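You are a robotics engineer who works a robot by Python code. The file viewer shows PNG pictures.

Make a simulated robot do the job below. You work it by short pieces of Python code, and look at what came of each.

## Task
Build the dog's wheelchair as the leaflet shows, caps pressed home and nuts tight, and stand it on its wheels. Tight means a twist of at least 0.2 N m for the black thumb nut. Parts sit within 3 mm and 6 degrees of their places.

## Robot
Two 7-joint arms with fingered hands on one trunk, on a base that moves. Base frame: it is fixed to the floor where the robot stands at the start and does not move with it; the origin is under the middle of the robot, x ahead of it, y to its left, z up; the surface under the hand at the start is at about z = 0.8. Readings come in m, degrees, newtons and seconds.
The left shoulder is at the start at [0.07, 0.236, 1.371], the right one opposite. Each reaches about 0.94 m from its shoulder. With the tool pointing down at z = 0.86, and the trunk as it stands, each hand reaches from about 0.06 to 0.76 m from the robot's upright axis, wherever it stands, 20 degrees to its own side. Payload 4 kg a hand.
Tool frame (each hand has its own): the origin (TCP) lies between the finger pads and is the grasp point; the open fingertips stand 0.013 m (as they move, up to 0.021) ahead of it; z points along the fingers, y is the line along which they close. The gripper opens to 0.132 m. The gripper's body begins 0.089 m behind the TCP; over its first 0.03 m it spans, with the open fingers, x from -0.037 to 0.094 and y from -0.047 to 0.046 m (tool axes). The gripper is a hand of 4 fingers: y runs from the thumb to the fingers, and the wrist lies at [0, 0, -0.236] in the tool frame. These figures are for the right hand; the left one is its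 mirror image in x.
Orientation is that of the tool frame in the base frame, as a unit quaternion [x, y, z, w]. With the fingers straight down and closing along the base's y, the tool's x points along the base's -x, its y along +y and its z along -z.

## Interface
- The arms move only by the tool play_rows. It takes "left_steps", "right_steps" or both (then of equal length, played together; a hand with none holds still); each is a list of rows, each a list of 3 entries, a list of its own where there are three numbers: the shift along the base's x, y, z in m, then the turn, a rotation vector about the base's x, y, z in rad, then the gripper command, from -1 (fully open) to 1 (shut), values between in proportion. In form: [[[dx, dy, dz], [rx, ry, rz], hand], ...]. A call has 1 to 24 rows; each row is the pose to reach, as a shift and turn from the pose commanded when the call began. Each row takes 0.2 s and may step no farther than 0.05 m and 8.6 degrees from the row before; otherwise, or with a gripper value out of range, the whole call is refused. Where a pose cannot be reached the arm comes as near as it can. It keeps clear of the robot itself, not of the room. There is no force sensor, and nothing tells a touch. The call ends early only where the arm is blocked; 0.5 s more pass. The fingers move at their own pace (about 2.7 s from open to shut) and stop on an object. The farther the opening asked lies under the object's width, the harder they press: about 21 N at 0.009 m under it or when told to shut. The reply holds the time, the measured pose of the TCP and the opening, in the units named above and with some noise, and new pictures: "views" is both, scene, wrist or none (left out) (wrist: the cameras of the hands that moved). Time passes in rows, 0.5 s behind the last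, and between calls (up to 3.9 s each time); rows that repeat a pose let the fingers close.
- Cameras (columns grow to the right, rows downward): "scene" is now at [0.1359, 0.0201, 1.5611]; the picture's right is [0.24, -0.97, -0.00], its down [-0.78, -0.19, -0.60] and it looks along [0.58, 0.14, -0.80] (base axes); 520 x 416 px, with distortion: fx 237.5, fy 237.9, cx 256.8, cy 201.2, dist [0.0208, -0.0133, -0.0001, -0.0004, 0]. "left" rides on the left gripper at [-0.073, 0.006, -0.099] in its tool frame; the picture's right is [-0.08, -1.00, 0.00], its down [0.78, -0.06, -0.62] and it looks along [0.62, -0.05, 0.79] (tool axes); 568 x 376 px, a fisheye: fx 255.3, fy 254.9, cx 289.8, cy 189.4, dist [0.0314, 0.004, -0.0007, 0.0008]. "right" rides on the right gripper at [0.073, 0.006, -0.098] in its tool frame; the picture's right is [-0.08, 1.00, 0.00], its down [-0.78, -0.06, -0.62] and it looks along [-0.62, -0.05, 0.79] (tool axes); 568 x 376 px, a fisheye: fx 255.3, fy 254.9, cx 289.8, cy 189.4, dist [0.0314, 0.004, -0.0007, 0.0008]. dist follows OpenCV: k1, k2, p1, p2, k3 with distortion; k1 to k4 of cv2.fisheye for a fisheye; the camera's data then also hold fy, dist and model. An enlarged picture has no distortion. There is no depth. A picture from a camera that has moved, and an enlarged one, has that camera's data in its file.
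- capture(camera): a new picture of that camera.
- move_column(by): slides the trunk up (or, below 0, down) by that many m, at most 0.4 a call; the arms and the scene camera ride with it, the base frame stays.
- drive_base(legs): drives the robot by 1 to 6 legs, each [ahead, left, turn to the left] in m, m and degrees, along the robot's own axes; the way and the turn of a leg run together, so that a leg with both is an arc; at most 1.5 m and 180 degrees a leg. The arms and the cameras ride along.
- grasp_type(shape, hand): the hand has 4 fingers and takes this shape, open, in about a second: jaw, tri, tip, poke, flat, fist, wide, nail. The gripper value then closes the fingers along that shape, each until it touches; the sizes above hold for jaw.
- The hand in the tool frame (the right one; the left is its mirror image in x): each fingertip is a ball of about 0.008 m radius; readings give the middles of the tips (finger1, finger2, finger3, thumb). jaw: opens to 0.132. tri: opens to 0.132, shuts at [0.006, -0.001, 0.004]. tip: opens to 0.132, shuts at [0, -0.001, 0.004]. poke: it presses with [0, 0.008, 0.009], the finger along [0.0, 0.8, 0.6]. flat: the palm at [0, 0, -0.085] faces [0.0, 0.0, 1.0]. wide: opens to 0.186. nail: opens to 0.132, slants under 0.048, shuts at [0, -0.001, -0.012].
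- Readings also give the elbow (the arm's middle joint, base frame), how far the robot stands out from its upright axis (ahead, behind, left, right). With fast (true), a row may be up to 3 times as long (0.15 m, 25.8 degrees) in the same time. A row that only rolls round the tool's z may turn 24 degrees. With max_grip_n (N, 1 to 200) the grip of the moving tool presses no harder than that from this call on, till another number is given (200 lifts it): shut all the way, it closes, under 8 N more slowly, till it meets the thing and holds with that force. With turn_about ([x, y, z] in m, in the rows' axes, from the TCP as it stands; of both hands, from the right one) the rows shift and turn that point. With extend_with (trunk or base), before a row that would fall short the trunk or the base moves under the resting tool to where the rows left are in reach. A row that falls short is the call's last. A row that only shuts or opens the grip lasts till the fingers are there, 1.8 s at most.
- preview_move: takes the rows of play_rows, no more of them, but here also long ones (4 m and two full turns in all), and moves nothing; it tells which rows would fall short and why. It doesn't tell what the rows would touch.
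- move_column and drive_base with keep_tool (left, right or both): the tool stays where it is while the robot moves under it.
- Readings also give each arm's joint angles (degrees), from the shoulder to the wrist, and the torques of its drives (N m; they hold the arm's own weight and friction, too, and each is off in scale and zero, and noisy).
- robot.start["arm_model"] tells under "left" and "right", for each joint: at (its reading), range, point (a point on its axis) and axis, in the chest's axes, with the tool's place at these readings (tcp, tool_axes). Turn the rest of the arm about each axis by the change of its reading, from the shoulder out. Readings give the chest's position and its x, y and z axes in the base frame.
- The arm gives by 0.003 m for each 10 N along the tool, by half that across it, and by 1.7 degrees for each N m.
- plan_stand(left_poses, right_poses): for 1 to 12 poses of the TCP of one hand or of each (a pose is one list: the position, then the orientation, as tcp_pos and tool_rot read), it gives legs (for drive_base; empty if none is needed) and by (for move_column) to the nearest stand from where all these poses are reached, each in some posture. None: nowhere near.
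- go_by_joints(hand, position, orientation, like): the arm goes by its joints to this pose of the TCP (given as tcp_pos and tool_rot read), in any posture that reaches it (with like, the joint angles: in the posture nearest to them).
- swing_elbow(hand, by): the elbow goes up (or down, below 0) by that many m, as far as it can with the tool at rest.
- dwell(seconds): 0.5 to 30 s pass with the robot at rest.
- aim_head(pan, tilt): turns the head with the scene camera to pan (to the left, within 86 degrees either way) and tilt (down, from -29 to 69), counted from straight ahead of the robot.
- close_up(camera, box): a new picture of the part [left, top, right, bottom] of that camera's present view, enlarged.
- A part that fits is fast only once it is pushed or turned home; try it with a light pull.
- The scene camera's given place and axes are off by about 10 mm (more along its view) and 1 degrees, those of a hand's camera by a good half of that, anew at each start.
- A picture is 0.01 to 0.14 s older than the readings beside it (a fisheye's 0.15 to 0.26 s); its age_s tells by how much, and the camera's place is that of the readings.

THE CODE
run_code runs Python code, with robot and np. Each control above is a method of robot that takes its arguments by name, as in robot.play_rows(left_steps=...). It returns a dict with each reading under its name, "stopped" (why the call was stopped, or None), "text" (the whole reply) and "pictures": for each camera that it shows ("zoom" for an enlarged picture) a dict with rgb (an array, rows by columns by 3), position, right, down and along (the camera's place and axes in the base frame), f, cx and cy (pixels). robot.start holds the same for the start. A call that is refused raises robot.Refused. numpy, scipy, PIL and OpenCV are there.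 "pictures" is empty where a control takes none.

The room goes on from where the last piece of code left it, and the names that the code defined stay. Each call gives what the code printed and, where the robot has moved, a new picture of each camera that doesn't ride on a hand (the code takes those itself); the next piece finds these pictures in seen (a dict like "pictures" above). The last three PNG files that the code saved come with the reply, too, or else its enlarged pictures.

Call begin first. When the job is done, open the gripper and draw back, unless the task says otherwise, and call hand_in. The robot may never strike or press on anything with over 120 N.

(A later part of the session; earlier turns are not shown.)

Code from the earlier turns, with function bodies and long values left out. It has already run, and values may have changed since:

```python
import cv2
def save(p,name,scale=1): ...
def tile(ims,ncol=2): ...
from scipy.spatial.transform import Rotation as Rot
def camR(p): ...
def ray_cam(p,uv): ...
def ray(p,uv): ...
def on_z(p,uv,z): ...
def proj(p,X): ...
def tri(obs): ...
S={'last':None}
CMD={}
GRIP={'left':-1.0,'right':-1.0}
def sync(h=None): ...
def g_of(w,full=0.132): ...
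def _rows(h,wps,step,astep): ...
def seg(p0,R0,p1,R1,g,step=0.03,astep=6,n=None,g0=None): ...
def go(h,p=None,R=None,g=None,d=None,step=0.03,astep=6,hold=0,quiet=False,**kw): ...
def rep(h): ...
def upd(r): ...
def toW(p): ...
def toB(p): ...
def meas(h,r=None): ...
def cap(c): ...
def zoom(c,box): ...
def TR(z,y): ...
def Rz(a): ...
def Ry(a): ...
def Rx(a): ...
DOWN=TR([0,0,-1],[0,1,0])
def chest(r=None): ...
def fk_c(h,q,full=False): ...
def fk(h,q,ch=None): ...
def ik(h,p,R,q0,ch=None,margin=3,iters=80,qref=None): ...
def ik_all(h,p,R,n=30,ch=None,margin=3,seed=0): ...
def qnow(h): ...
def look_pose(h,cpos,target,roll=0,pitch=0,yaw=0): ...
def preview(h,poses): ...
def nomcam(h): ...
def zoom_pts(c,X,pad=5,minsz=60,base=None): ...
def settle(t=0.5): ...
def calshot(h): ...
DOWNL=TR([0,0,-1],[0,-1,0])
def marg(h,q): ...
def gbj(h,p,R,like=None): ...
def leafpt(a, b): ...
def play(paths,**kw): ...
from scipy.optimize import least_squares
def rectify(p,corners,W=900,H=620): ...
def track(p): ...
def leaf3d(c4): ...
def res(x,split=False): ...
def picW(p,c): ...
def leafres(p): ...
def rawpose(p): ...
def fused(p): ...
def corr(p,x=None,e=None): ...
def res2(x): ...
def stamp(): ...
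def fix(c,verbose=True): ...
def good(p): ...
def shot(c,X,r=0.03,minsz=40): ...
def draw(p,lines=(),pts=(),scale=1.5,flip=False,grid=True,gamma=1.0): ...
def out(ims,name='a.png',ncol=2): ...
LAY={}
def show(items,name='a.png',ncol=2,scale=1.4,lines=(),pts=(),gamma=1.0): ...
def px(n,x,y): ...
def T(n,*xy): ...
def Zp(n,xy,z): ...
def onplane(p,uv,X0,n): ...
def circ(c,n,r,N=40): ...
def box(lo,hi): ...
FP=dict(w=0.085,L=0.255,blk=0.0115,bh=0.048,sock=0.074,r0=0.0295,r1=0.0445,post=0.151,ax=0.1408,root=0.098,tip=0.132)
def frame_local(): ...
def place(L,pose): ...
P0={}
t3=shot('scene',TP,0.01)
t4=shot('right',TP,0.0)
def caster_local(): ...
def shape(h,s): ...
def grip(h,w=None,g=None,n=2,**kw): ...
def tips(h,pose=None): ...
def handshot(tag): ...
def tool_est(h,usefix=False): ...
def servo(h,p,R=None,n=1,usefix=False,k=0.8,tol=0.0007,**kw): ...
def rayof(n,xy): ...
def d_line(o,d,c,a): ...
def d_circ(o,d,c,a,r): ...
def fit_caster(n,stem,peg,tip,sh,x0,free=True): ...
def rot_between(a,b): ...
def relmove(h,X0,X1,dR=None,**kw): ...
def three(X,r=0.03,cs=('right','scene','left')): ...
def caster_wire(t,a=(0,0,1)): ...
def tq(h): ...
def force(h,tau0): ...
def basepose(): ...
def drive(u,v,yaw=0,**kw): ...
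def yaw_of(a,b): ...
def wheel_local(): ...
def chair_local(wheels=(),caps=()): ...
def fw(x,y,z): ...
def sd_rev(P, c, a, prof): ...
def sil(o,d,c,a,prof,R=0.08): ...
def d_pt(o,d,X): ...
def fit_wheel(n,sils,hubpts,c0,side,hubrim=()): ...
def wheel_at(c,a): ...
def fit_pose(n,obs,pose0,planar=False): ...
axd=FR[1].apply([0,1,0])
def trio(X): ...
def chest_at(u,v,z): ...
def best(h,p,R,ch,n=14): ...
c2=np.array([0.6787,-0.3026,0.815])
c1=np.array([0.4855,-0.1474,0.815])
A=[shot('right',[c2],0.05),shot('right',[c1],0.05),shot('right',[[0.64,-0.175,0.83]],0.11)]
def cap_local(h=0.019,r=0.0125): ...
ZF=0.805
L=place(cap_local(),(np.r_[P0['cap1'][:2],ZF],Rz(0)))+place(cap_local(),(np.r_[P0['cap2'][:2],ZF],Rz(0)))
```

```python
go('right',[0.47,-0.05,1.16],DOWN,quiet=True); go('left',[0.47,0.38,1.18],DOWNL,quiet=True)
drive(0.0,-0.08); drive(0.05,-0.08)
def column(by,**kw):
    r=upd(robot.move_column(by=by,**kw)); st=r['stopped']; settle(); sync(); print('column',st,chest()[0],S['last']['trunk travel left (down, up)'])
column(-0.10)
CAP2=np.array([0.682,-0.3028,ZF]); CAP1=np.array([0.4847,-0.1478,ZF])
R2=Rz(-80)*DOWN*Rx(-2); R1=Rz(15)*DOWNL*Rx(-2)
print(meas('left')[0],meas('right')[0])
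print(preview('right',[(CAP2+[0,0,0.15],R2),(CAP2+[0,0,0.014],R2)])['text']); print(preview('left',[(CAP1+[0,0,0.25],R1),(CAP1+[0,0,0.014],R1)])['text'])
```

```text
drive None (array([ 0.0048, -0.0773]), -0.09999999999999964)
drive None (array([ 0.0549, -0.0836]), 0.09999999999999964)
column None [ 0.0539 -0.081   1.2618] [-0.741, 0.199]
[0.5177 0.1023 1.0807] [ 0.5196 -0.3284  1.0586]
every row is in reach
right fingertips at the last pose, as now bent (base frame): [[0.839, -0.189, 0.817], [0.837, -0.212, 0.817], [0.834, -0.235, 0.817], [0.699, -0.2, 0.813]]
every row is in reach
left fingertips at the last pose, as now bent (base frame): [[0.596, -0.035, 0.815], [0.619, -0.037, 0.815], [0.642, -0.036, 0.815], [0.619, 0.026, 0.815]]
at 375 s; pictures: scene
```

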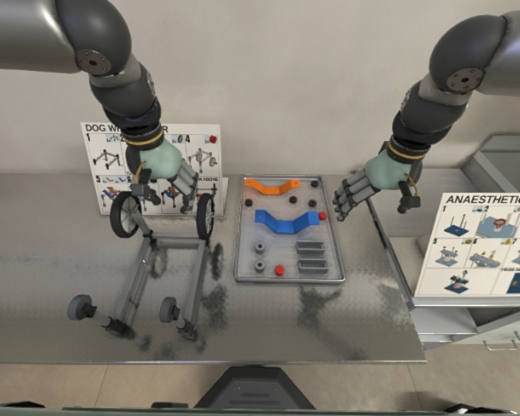

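```python
shape('right','tip'); grip('right',0.038,n=3)
go('right',[0.62,-0.3028,1.0],R2,astep=8,quiet=True)
servo('right',CAP2+[0,0,0.014+0.035],R2,n=1,step=0.025); fix('scene')
print(S['last']['right_fingertips']); print(tips('right'))
L=place(cap_local(0.016),(CAP2,Rz(0)))+[(circ(t-[0,0,0.035],(0,0,1),0.0085),(255,255,0)) for t in tips('right')]
A=[shot('right',[CAP2+[0,0,0.01]],0.03),shot('right',[CAP2+[0.02,0,0.02]],0.1),shot('scene',[CAP2+[0.02,0,0.02]],0.09)]
show(A,'a.png',3,1.15,gamma=0.9,lines=L)
```

```text
right servo [ 0.682  -0.3028  0.854 ] err [0.2 0.6 1.4] [-0.1   0.21 -0.09] q [  97.1   25.5 -123.    73.2  -61.3   13.1  129.9]
fix scene 68 [-0.55 -0.22 -0.01] [ 0.02  0.   -0.  ] rms 0.053
[[0.0234, 0.1022, -0.0118], [0.0002, 0.0266, 0.0056], [-0.0228, 0.1023, -0.0124], [0.0008, -0.0295, 0.0037]]
[[ 0.7786 -0.2607  0.8706]
 [ 0.7086 -0.2964  0.8509]
 [ 0.7866 -0.3062  0.8713]
 [ 0.6532 -0.3054  0.8511]]
at 386 s; pictures: scene, a.png
```

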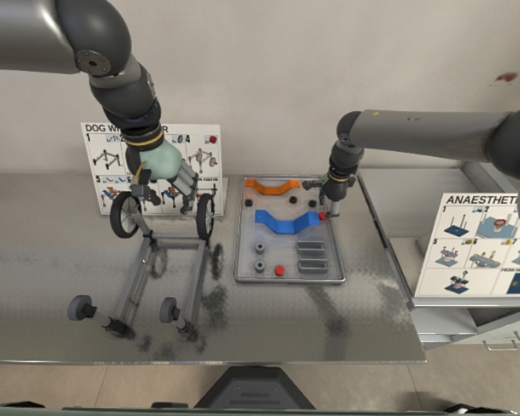

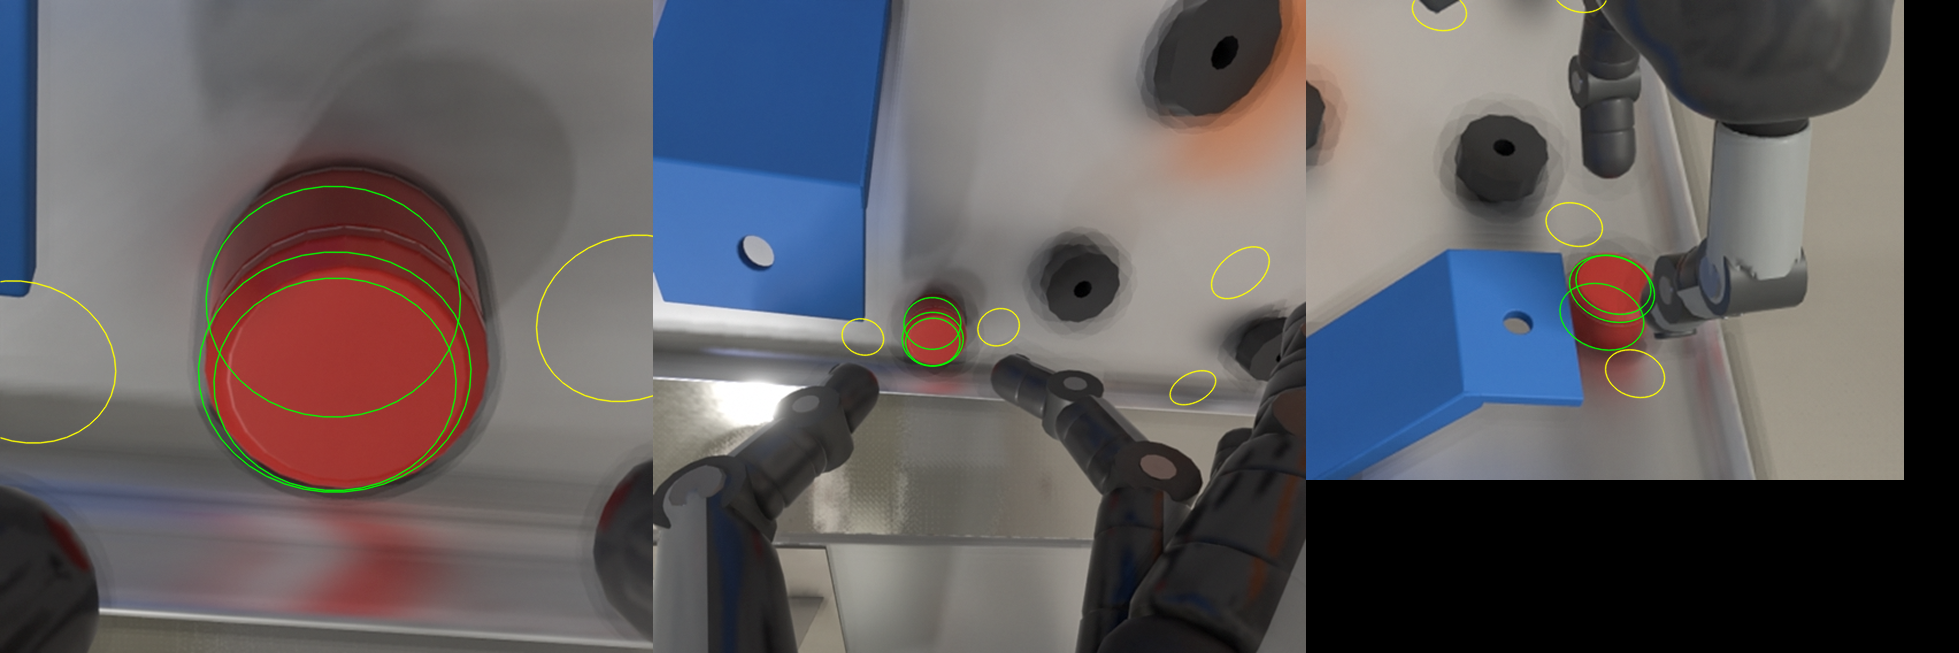

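```python
def sil_many(O,D,c,a,prof,R=0.03,n=121):
    t0=((c-O)*D).sum(1); t=t0[:,None]+np.linspace(-R,R,n); P=O[:,None]+t[...,None]*D[:,None]
    s=sd_rev(P.reshape(-1,3),c,a,prof).reshape(len(O),n); k=s.argmin(1); t=t[np.arange(len(O)),k][:,None]+np.linspace(-2*R/(n-1),2*R/(n-1),41)
    P=O[:,None]+t[...,None]*D[:,None]; return sd_rev(P.reshape(-1,3),c,a,prof).reshape(len(O),41).min(1)
def red_contour(p,X,skipdark=False,N=60):
    im=p['rgb'].astype(float); ratio=(im[...,0]+5)/(im[...,1]+5); m=((ratio>1.75)&(im[...,0]>35)).astype(np.uint8)
    m=cv2.morphologyEx(m,cv2.MORPH_CLOSE,np.ones((5,5),np.uint8))
    n,lab,st,ce=cv2.connectedComponentsWithStats(m); uv=proj(p,X)[0]
    k=min([i for i in range(1,n) if st[i,4]>300],key=lambda i:np.linalg.norm(ce[i]-uv))
    C=max(cv2.findContours((lab==k).astype(np.uint8),cv2.RETR_EXTERNAL,cv2.CHAIN_APPROX_NONE)[0],key=len)
    hull=cv2.convexHull(C); C=C[:,0]; keep=np.array([abs(cv2.pointPolygonTest(hull,(float(x),float(y)),True))<1.2 for x,y in C])
    C=C[keep]; C=C[np.linspace(0,len(C)-1,N).astype(int)].astype(float); d=C-ce[k]; return C+0.5*d/np.linalg.norm(d,axis=1,keepdims=True)
def capprof(r,h,ch=0.0015): return [(1,0,r),(0,1,h/2),(0.7071,0.7071,0.7071*(r+h/2-ch))]
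def fit_cap_tray(ps,X,free=False):
    O=[];D=[]
    for p in ps:
        C=red_contour(p,X+[0,0,0.008]); D.append(ray(p,C)); O.append(np.tile(p['position'],(len(C),1)))
    O=np.vstack(O);D=np.vstack(D)
    f=lambda x: np.r_[sil_many(O,D,np.r_[x[:2],ZF+x[3]/2],np.array([0,0,1.]),capprof(x[2],x[3],0.001))*1000,(x[2:]-[0.013,0.016])*(10 if free else 1e4)]
    s=least_squares(f,np.r_[X[:2],0.013,0.016],x_scale=1e-3,loss='soft_l1',f_scale=0.3); print('cap',s.x,s.fun.std()); return np.r_[s.x[:2],ZF]
fit_cap_tray(A[:1],CAP2,True); c=fit_cap_tray(A[:1],CAP2)
pe,Re=A[0]['tool']; tp=tips('right',(pe,Re)); mid=(tp[1]+tp[3])/2+Re.apply([0,0.0005,0]); print(mid)
d=c+[0,0,0.0098]-mid; print(d)
go('right',d=[d[0],d[1],0],quiet=True); go('right',d=[0,0,d[2]],step=0.008); settle()
B=shot('right',[c+[0,0,0.01]],0.035); c=fit_cap_tray([B],c); tp=tips('right',B['tool']); print((tp[1]+tp[3])/2)
show([B,shot('scene',[c],0.05)],'a.png',2,1.3,gamma=0.9,lines=place(cap_local(0.016,0.013),(c,Rz(0))))
```

```text
cap [ 0.6829 -0.3009  0.0127  0.017 ] 0.08123038661691973
cap [ 0.6829 -0.3012  0.013   0.016 ] 0.13867079249460246
[ 0.6813 -0.3018  0.8507]
[ 0.0016  0.0006 -0.0359]
right t 388.0 pos [ 0.6807 -0.3024  0.8194] err mm [-2.9 -0.2  1.3] rot err [-0.1 -0.1 -0.1] w 0.0387 q [94.6, 23.9, -126.4, 71.5, -56.4, 12.8, 130.9]
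cap [ 0.6827 -0.3016  0.0129  0.016 ] 0.48790265044524106
[ 0.6793 -0.3027  0.8145]
at 389 s; pictures: scene, a.png
```

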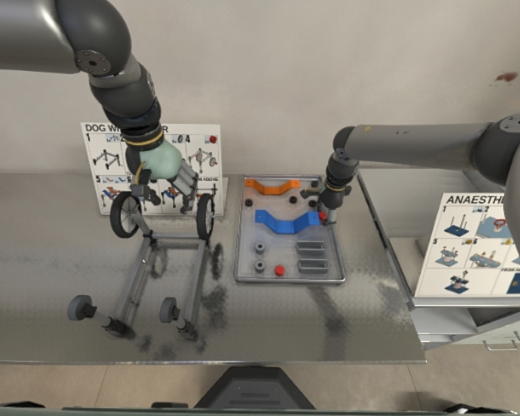

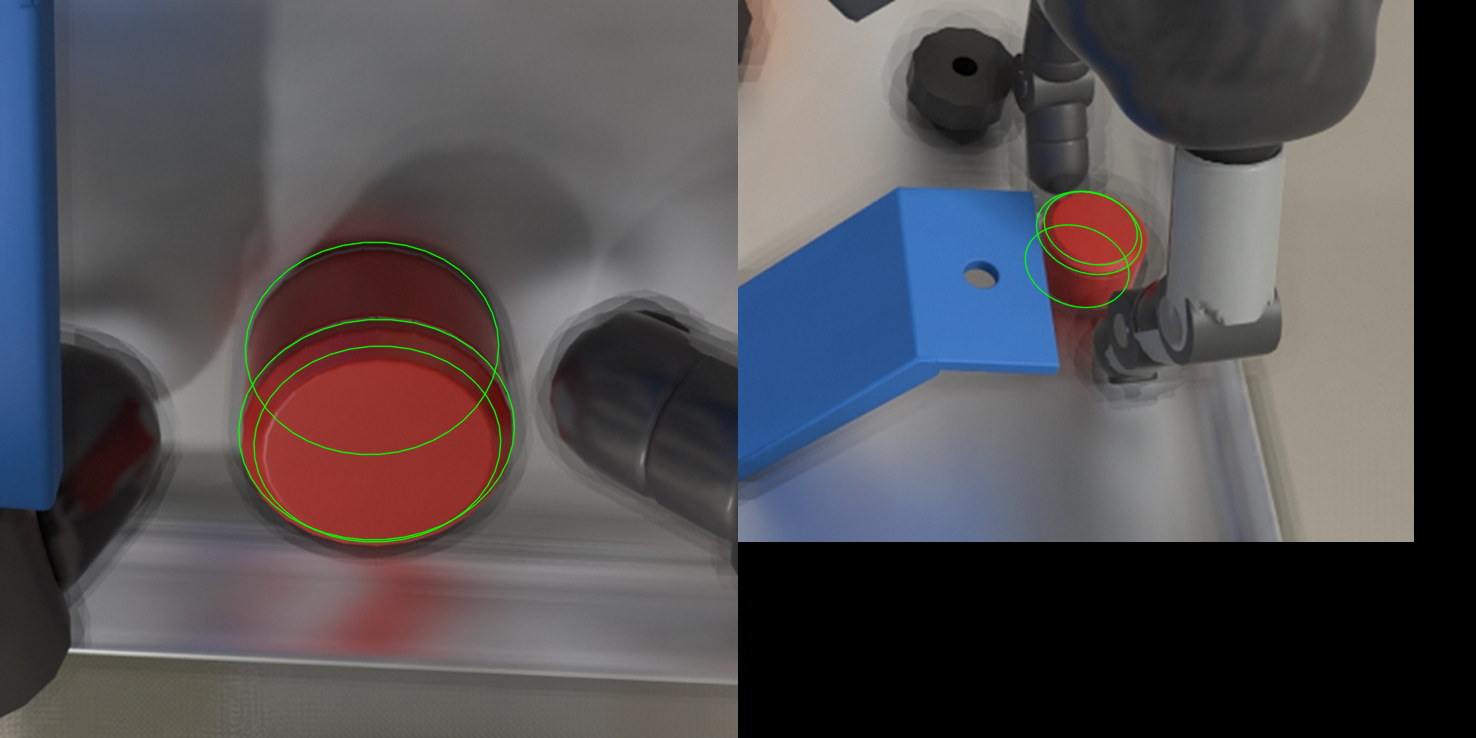

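```python
go('right',d=[0.0026,0.0008,0.0006],quiet=True)
r=grip('right',0.012,n=3); print(r['right_gripper_width'],r['right_fingertips'])
go('right',d=[0,0,0.02],step=0.005); go('right',d=[0,-0.003,0.06],step=0.015); settle()
def in_tool(h,p): # camera picture expressed in the tool frame
    pe,Re=p['tool']; q=dict(p); q['position']=Re.inv().apply(p['position']-pe)
    for k in ('right','down','along'): q[k]=Re.inv().apply(p[k])
    return q
B=shot('right',[meas('right')[0]],0.035); print(S['last']['right_fingertips'])
pe,Re=B['tool']
show([B,shot('scene',[pe],0.05)],'a.png',2,1.3,gamma=0.9,lines=place(cap_local(0.016,0.0128),(pe+Re.apply([0,-0.001,0.0145]),Re*Rx(2)*Rx(180))))
```

```text
0.0231 [[0.023, 0.0836, 0.0004], [0.0002, 0.016, 0.0036], [-0.0229, 0.0861, -0.0003], [-0.0001, -0.0188, 0.0016]]
right t 392.0 pos [ 0.6834 -0.3015  0.8402] err mm [-2.8 -0.1  1.5] rot err [-0.1 -0.2 -0. ] w 0.0227 q [96.5, 24.4, -125.4, 72.5, -58.3, 13.4, 130.8]
right t 393.5 pos [ 0.6836 -0.3053  0.8997] err mm [-2.6 -0.9  1. ] rot err [-0.1 -0.2 -0. ] w 0.0227 q [102.3, 26.8, -122.8, 76.4, -64.0, 15.2, 130.7]
[[0.0231, 0.0778, 0.0042], [0.0002, 0.016, 0.0036], [-0.0229, 0.0822, 0.0033], [-0.0001, -0.0188, 0.0016]]
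at 394 s; pictures: scene, a.png
```

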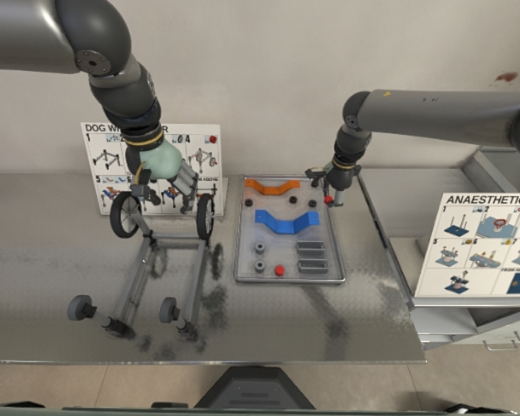

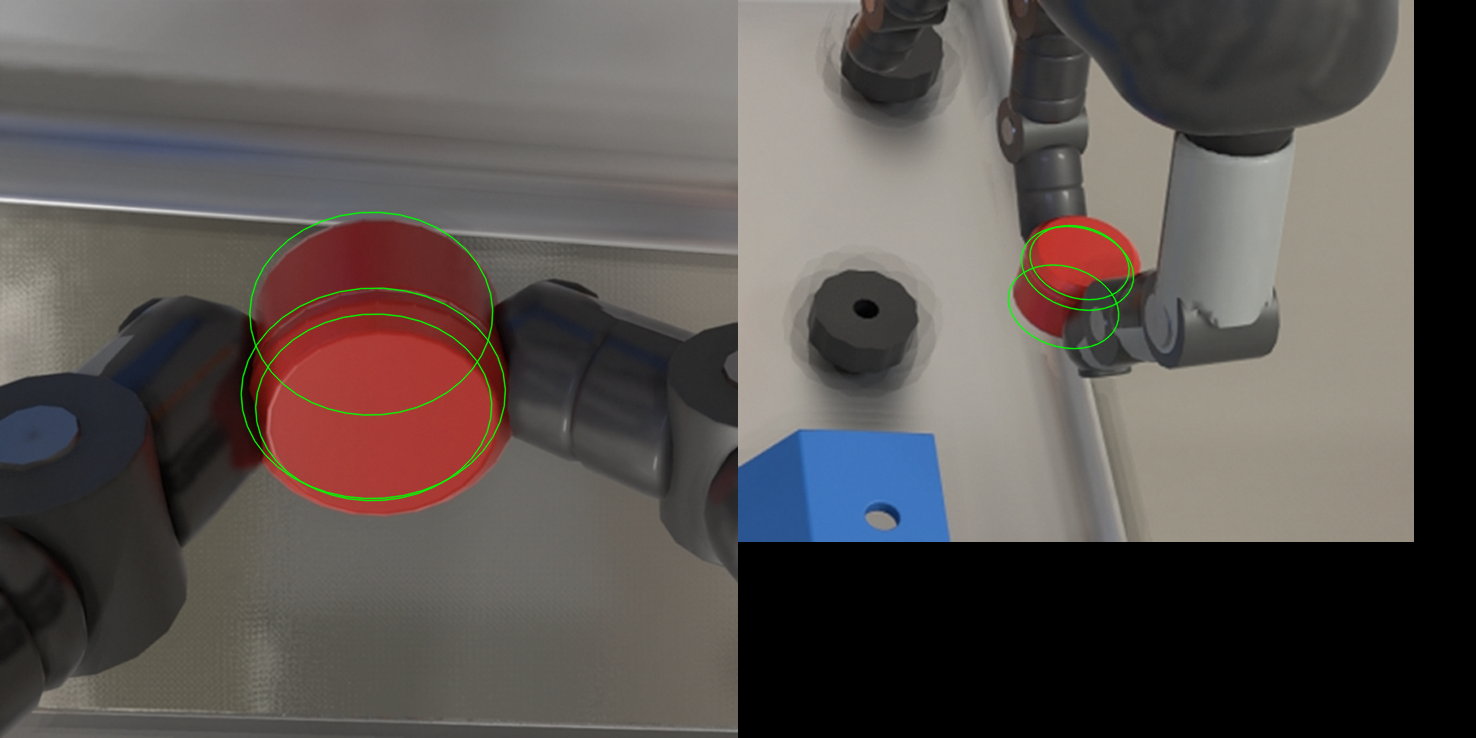

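```python
go('right',[0.6,-0.36,1.05],Rz(-30)*DOWN,quiet=True,astep=8)
grip('left',0.037,n=2)
go('left',[0.48,-0.1,1.07],R1,quiet=True)
servo('left',CAP1+[0,0,0.014+0.035],R1,n=1,step=0.025)
def center_on_cap(h,X,dz,zc=0.0100):
    B=shot(h,[X+[0,0,0.01]],0.033); c=fit_cap_tray([B],X); pe,Re=B['tool']; tp=tips(h,(pe,Re)); mid=(tp[1]+tp[3])/2+Re.apply([0,0.0005,0])
    d=c+[0,0,zc+dz]-mid; print('offset',d); return B,c,d
B,c,d=center_on_cap('left',CAP1,0.035)
L=place(cap_local(0.016,0.0128),(c,Rz(0)))+[(circ(t+d-[0,0,0.035],(0,0,1),0.0085),(255,255,0)) for t in tips('left',B['tool'])]
show([B,shot('left',[c],0.08),shot('scene',[c],0.08)],'a.png',3,1.15,gamma=0.9,lines=L)
```

```text
left servo [ 0.4847 -0.1478  0.854 ] err [ 0.4  0.2 -0.1] [0.12 0.17 0.05] q [ 101.9   -3.5 -120.7   97.6  -55.7    6.9  115.4]
cap [ 0.4819 -0.1472  0.0136  0.016 ] 1.6119352151218658
offset [-0.0035  0.001   0.001 ]
at 403 s; pictures: scene, a.png
```

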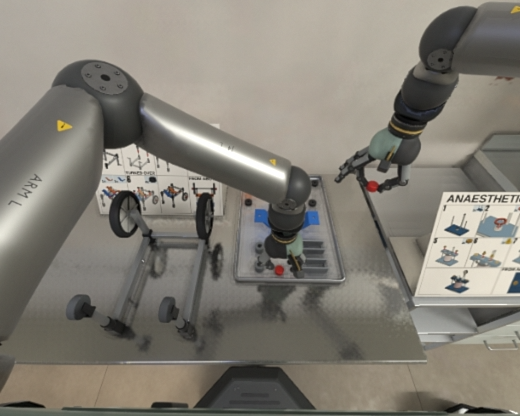

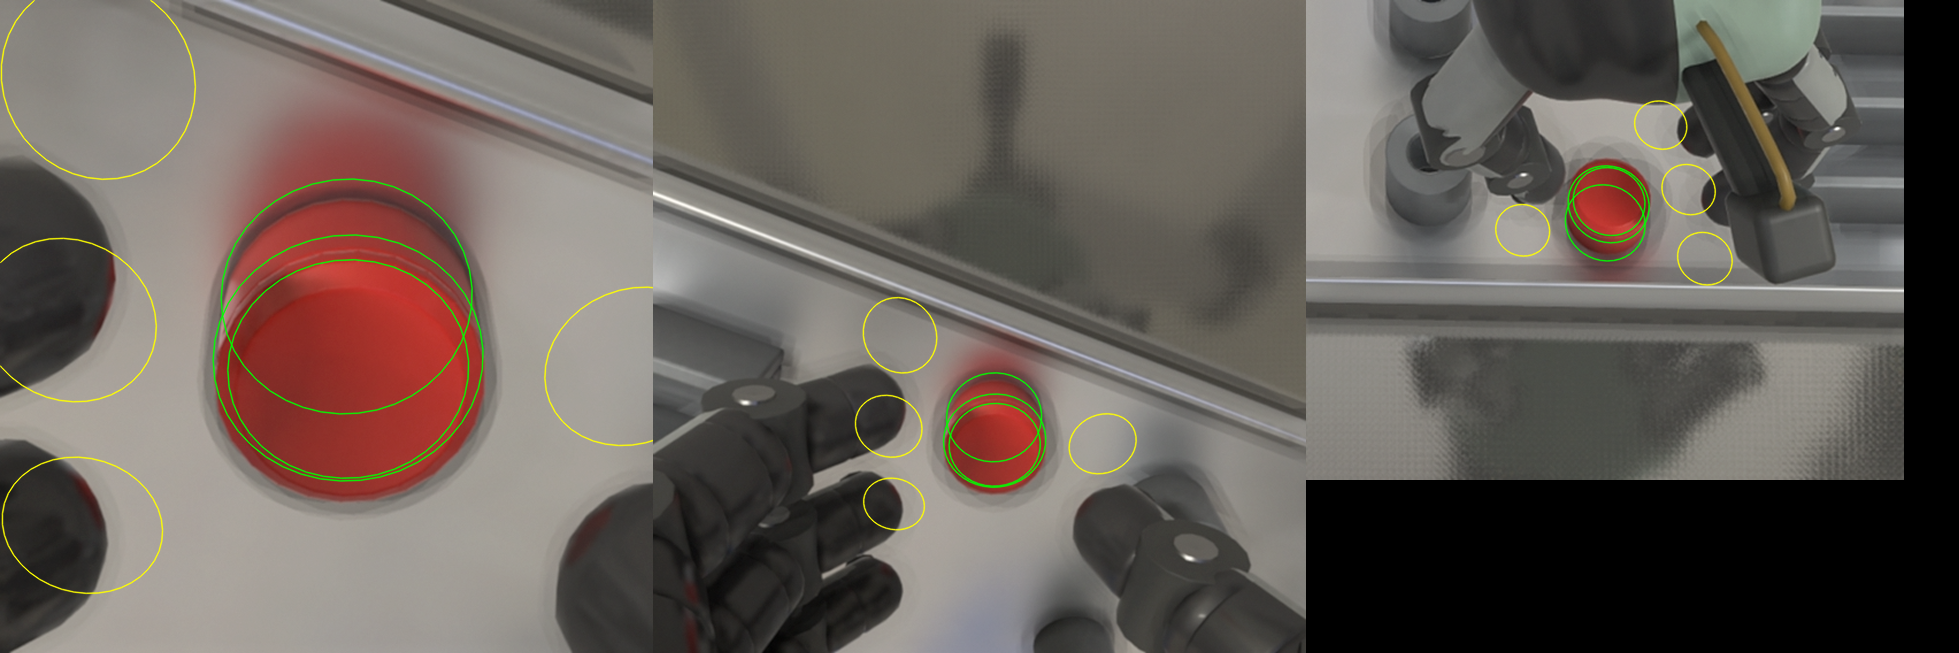

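```python
def red_contour(p,X,N=60):
    im=p['rgb'].astype(float); ratio=(im[...,0]+5)/(im[...,1]+5); m=((ratio>1.9)&(im[...,0]>35)).astype(np.uint8)
    m=cv2.morphologyEx(m,cv2.MORPH_CLOSE,np.ones((5,5),np.uint8))
    n,lab,st,ce=cv2.connectedComponentsWithStats(m); uv=proj(p,X)[0]
    k=min([i for i in range(1,n) if st[i,4]>300],key=lambda i:np.linalg.norm(ce[i]-uv))
    C=max(cv2.findContours((lab==k).astype(np.uint8),cv2.RETR_EXTERNAL,cv2.CHAIN_APPROX_NONE)[0],key=len)
    C=C[:,0].astype(float); d=C-ce[k]; d/=np.linalg.norm(d,axis=1,keepdims=True)
    o=np.clip(np.round(C+5*d).astype(int),0,[im.shape[1]-1,im.shape[0]-1])
    keep=(ratio[o[:,1],o[:,0]]<1.3)&(im[o[:,1],o[:,0],1]>55)
    C=(C+0.7*d)[keep]; return C[np.linspace(0,len(C)-1,min(N,len(C))).astype(int)]
B,c,d=center_on_cap('left',CAP1,0.035)
go('left',d=[d[0],d[1],0],quiet=True); go('left',d=[0,0,d[2]-0.034],step=0.008); settle()
B,c,d=center_on_cap('left',c,0.0005)
show([B,shot('scene',[c],0.06)],'a.png',2,1.3,gamma=0.9,lines=place(cap_local(0.016,0.0128),(c,Rz(0))))
```

```text
cap [ 0.4833 -0.1464  0.0128  0.016 ] 0.21481409315194955
offset [-0.0021  0.0018  0.001 ]
left t 405.5 pos [ 0.4827 -0.1466  0.8212] err mm [ 0.  -0.6  0.2] rot err [ 0.2  0.2 -0. ] w 0.0354 q [98.0, -4.2, -122.9, 95.5, -54.2, 4.1, 114.0]
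cap [ 0.4835 -0.1475  0.0128  0.016 ] 0.24201422581538481
offset [-0.0001 -0.0007 -0.0013]
at 406 s; pictures: scene, a.png
```

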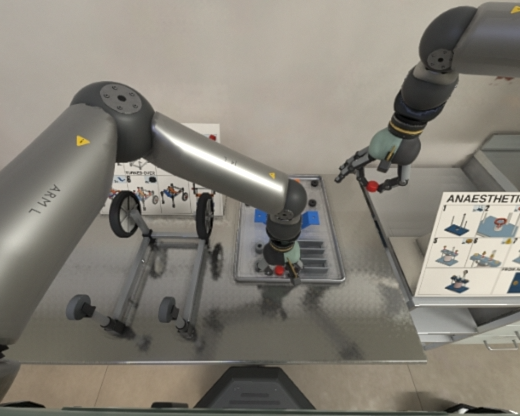

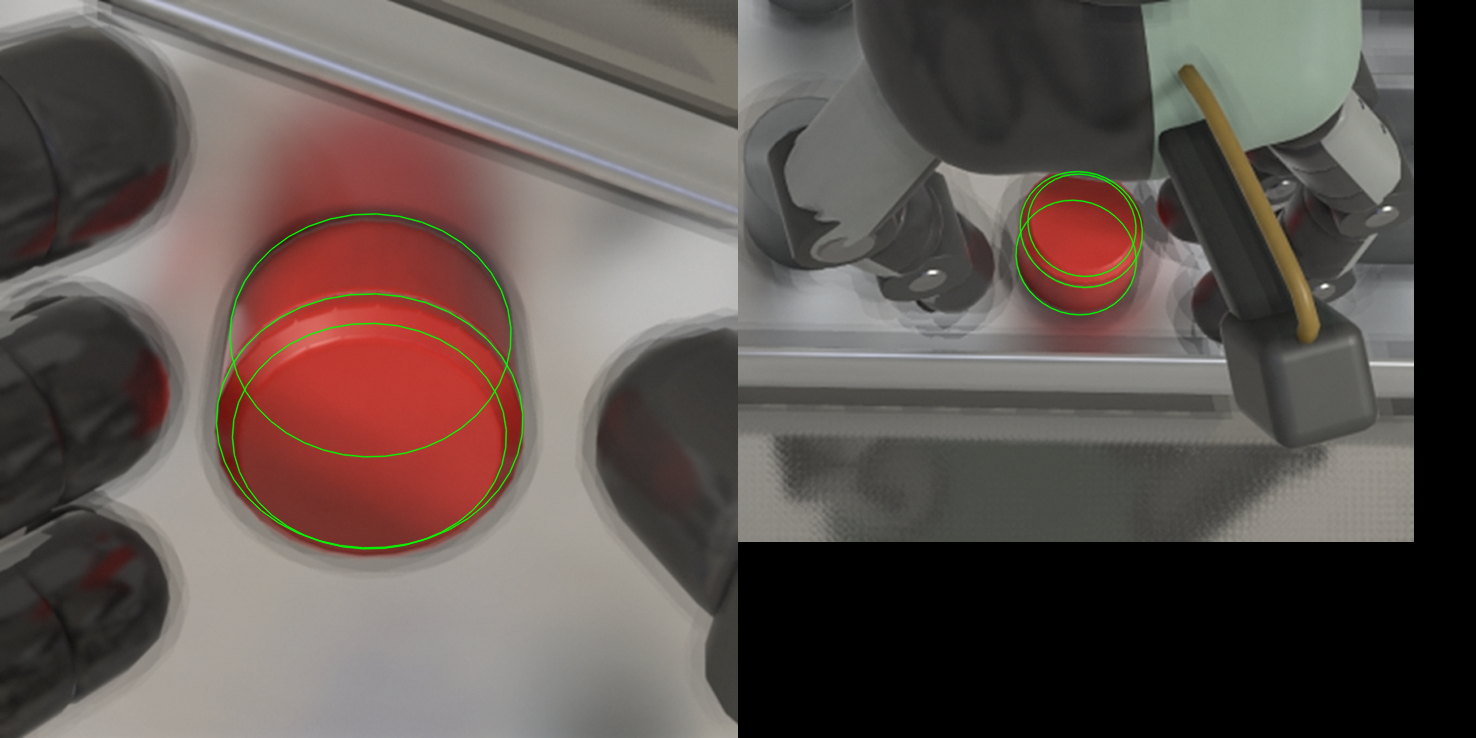

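```python
go('left',d=[0.0005,-0.0007,-0.0015],quiet=True)
r=grip('left',0.012,n=3); print(r['left_gripper_width'],r['left_fingertips'])
go('left',d=[0,0,0.02],step=0.005); go('left',d=[0,0,0.1],step=0.02,quiet=True); settle()
B=shot('left',[meas('left')[0]],0.035); pe,Re=B['tool']
show([B],'a.png',1,1.2,gamma=0.9,lines=place(cap_local(0.016,0.0128),(pe+Re.apply([0,-0.001,0.0135]),Re*Rx(2)*Rx(180))))
go('left',[0.48,-0.1,1.07],DOWNL,quiet=True); go('left',[0.52,0.16,1.08],DOWNL)
go('right',[0.52,-0.32,1.08],DOWN)
drive(0.05,0.168)
for h,s in (('right',1),('left',-1)):
    for nm,y in (('near',[-1,0,0]),('up',[0,0,1]),('far',[1,0,0])):
        R=TR(s*axd,y); p=fw(0,-s*0.17,FP['ax']); print(h,nm,R.apply([1,0,0]).round(2),preview(h,[(p+[0,0,0.08],R),(p,R),(p+0.04*s*axd,R)])['text'].split('\n')[0])
```

```text
0.016 [[-0.023, 0.0076, 0.0026], [0.0, 0.0229, 0.0057], [0.0228, 0.0063, 0.002], [-0.0002, -0.014, 0.0023]]
left t 409.5 pos [ 0.4835 -0.1467  0.8389] err mm [ 0.4  0.  -0.6] rot err [ 0.1  0.2 -0. ] w 0.0148 q [100.5, -4.0, -121.8, 96.9, -54.8, 5.8, 115.1]
left t 416.7 pos [0.5215 0.1597 1.0803] err mm [ 1.5 -0.3  0.3] rot err [ 0.1 -0.1 -0.1] w 0.0148 q [135.1, 43.0, -124.7, 117.2, -74.1, 26.9, 68.0]
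right t 418.2 pos [ 0.516  -0.3192  1.0825] err mm [-4.   0.8  2.5] rot err [ 0.1 -0.2  0.2] w 0.0227 q [135.8, 43.2, -125.1, 118.1, -73.7, 27.1, 68.6]
drive None (array([0.0454, 0.1676]), 0.1999999999999993)
right near [ 0.  0. -1.] every row is in reach
right up [-1.    0.02  0.  ] every row is in reach
right far [0. 0. 1.] every row is in reach
left near [0. 0. 1.] every row is in reach
left up [ 1.   -0.02  0.  ] every row is in reach
left far [ 0.  0. -1.] every row is in reach
at 421 s; pictures: scene, a.png
```

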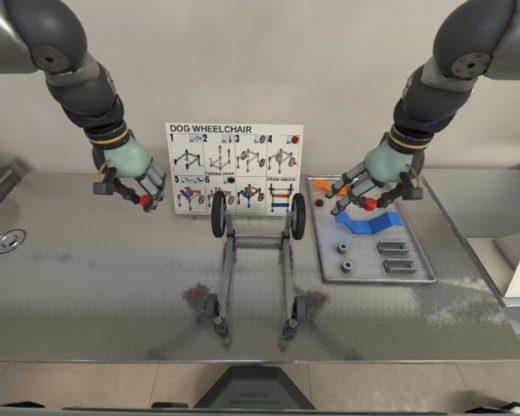

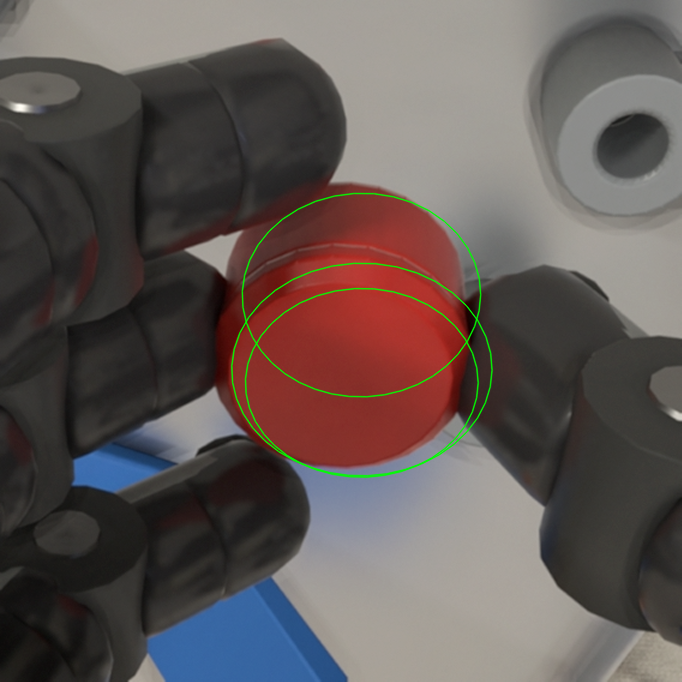

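```python
RR=TR(axd,[0,0,1]); RL=TR(-axd,[0,0,1])
def go2(tg,step=0.03,astep=6,hold=0,quiet=False,**kw):
    n=1
    for h,(p,R) in tg.items():
        p0,R0=CMD[h]; n=max(n,int(np.ceil(np.linalg.norm(np.array(p)-p0)/step-1e-9)),int(np.ceil(np.degrees((R*R0.inv()).magnitude())/astep-1e-9)))
    P={h:seg(CMD[h][0],CMD[h][1],np.array(p,float),R,GRIP[h],n=n) for h,(p,R) in tg.items()}
    for h in P: P[h]+=[P[h][-1]]*hold
    r=play(P,**kw)
    if not quiet:
        for h in tg: rep(h)
    return r
go2({'right':([0.50,0.02,1.11],RR),'left':([0.50,0.32,1.11],RL)},astep=6)
go2({'right':([0.50,0.115,1.11],RR),'left':([0.50,0.225,1.11],RL)}); settle(); fix('scene')
cR=meas('right')[0]+0.005*axd; cL=meas('left')[0]-0.005*axd
A=[shot('left',[cR],0.02,minsz=30),shot('right',[cR],0.022),shot('scene',[cR],0.02,minsz=30),shot('right',[cL],0.02,minsz=30),shot('left',[cL],0.022),shot('scene',[cL],0.02,minsz=30)]
show(A,'a.png',3,1.15,gamma=0.9)
```

```text
right t 425.1 pos [0.5002 0.0213 1.1115] err mm [0.2 1.3 1.5] rot err [-0.   0.1  0.1] w 0.0227 q [93.5, 77.8, -120.3, 114.7, 11.1, 53.3, 72.7]
left t 425.1 pos [0.5002 0.3205 1.1103] err mm [0.2 0.5 0.3] rot err [ 0.  -0.1 -0.2] w 0.0149 q [91.0, 76.1, -117.2, 113.0, 10.2, 55.4, 72.7]
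right t 426.3 pos [0.5003 0.1151 1.1101] err mm [0.3 0.1 0.1] rot err [-0.   0.2  0.1] w 0.0231 q [90.3, 66.4, -119.8, 118.8, 15.4, 38.5, 72.5]
left t 426.3 pos [0.5001 0.2249 1.1084] err mm [ 0.1 -0.1 -1.6] rot err [-0.   0.1 -0.2] w 0.0149 q [87.8, 65.1, -116.3, 117.1, 13.6, 40.7, 72.3]
fix scene 100 [0.06 0.14 0.11] [-0.02  0.01  0.01] rms 0.05
at 427 s; pictures: scene, a.png
```

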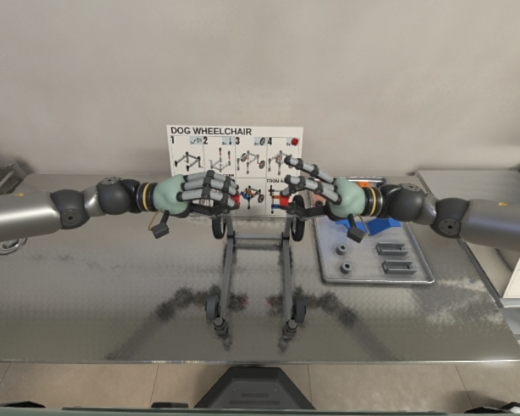

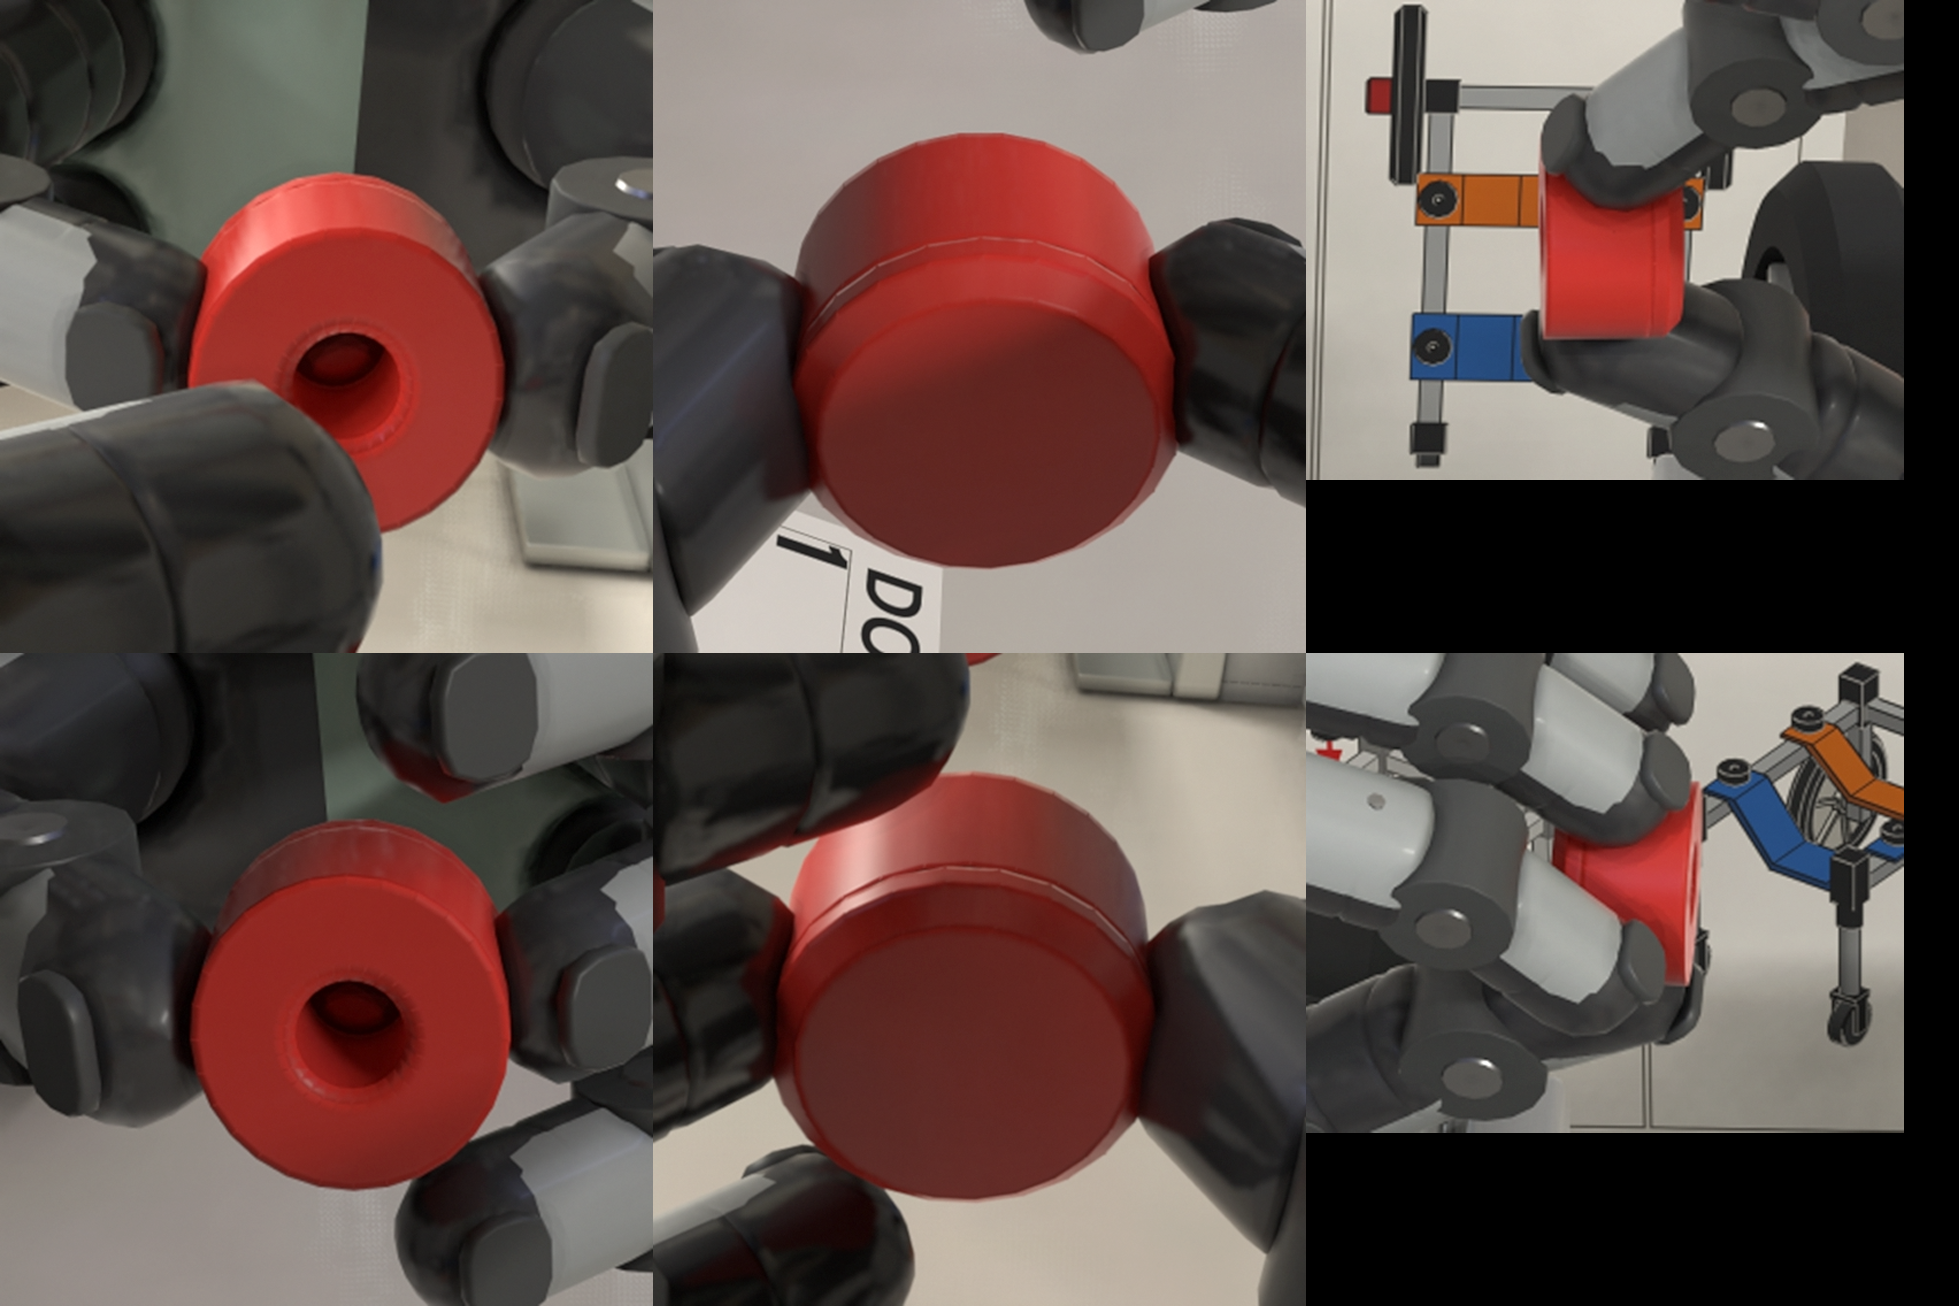

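```python
def d_circ2(o,d,c,a,r):
    P=circ(c,a,r,720)-o; P/=np.linalg.norm(P,axis=1,keepdims=True); v=P-d; k=np.linalg.norm(v,axis=1).argmin()
    t=P[(k+1)%720]-P[(k-1)%720]; t/=np.linalg.norm(t); n=np.cross(t,d); n/=np.linalg.norm(n)
    cc=(c-o)/np.linalg.norm(c-o)
    if n@(P[k]-cc)<0: n=-n
    return -(v[k]@n)*np.linalg.norm(c-o)
def fit_cap(n,h,face,top,sils,c0,a0,dims=None):
    items=[('f',xy) for xy in face]+[('t',xy) for xy in top]+[('s',xy) for xy in sils]
    O=[(k,px(n,*xy)[0]['cam'],*rayof(n,xy)) for k,xy in items]; others=[c for c in ('left','right','scene') if c!=h]
    def un(x): a=np.array([x[3],a0[1],x[4]]); return x[:3],a/np.linalg.norm(a)   # c: open face centre, a: out of the open face
    def f(x):
        c,a=un(x); r,H,rt=x[5:8]; out=[]
        for k,cam,o,d in O:
            if cam!=h: j=others.index(cam); o=o+x[8+3*j:11+3*j]
            out.append(d_circ2(o,d,c,a,r) if k=='f' else d_circ2(o,d,c-H*a,a,rt) if k=='t' else sil(o,d,c-H/2*a,a,[(1,0,r),(0,1,H/2)],0.03) if k=='q' else sil(o,d,c-(H-0.002)/2*a,a,[(1,0,r),(0,1,(H-0.002)/2)],0.03))
        return np.r_[np.array(out)/0.00012,x[8:]/0.0008,(x[5:8]-(dims if dims is not None else [0.0128,0.017,0.0112]))/(0.001 if dims is None else 1e-5)]
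    s=least_squares(f,np.r_[c0,0,0,0.0128,0.017,0.0112,np.zeros(6)],x_scale=[1e-3]*3+[0.05]*2+[1e-3]*9,loss='soft_l1'); c,a=un(s.x)
    pe,Re=[p for p,*_ in LAY[n] if p['cam']==h][0]['tool']
    print(h,'face',c,'axis',a,'dims',s.x[5:8],'offs',s.x[8:]*1000,'rms',s.fun[:len(O)].std().round(2)); ct,at=Re.inv().apply(c-pe),Re.inv().apply(a); print('   in tool',ct,at); return ct,at
CT={}
CT['right']=fit_cap('a','right',[(340,228),(230,278),(190,370),(503,380),(460,285),(470,475),(390,527),(420,250),(983,133),(870,168),(815,222),(1090,160),(1140,225),(1539,260),(1541,180)],[(985,298),(818,430),(1160,430),(990,567),(870,335),(1110,335),(860,520),(1115,525),(1684,260)],[(345,173),(250,205),(440,208),(1560,338),(1650,338)],cR+0.008*axd,[0,1,0])
CT['left']=fit_cap('a','left',[(352,876),(192,1030),(511,1035),(350,1190),(240,920),(465,920),(238,1140),(465,1142),(975,772),(1075,800),(1130,870),(800,870),(1702,820),(1698,900)],[(965,925),(797,1060),(1130,1065),(965,1198),(850,965),(1085,965),(845,1160),(1085,1162)],[(358,819),(265,850),(455,850)],cL-0.008*axd,[0,-1,0])
def capwire(c,a,H=0.017): return [circ(c,a,0.0128),circ(c,a,0.0043),circ(c-(H-0.002)*a,a,0.0128),circ(c-H*a,a,0.0112)]
def held(h,pose): return pose[0]+pose[1].apply(CT[h][0]),pose[1].apply(CT[h][1])
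show(A,'b.png',3,1.0,gamma=0.9,lines=capwire(*held('right',A[1]['tool']))+capwire(*held('left',A[4]['tool'])))
```

```text
right face [0.5005 0.127  1.1109] axis [ 0.0236  0.9991 -0.0339] dims [0.0129 0.0166 0.0109] offs [-0.7191 -0.0559  1.4681  0.2125 -0.2158  0.2456] rms 1.62
   in tool [0.     0.0004 0.0122] [-0.0101 -0.0339  0.9994]
left face [0.4999 0.2086 1.1093] axis [-0.0225 -0.9994 -0.0274] dims [0.0129 0.0171 0.011 ] offs [ 0.682   0.168  -1.1738 -0.1724 -0.2376 -0.1418] rms 0.93
   in tool [0.0004 0.0007 0.0156] [-0.0055 -0.0281  0.9996]
at 427 s; pictures: b.png
```

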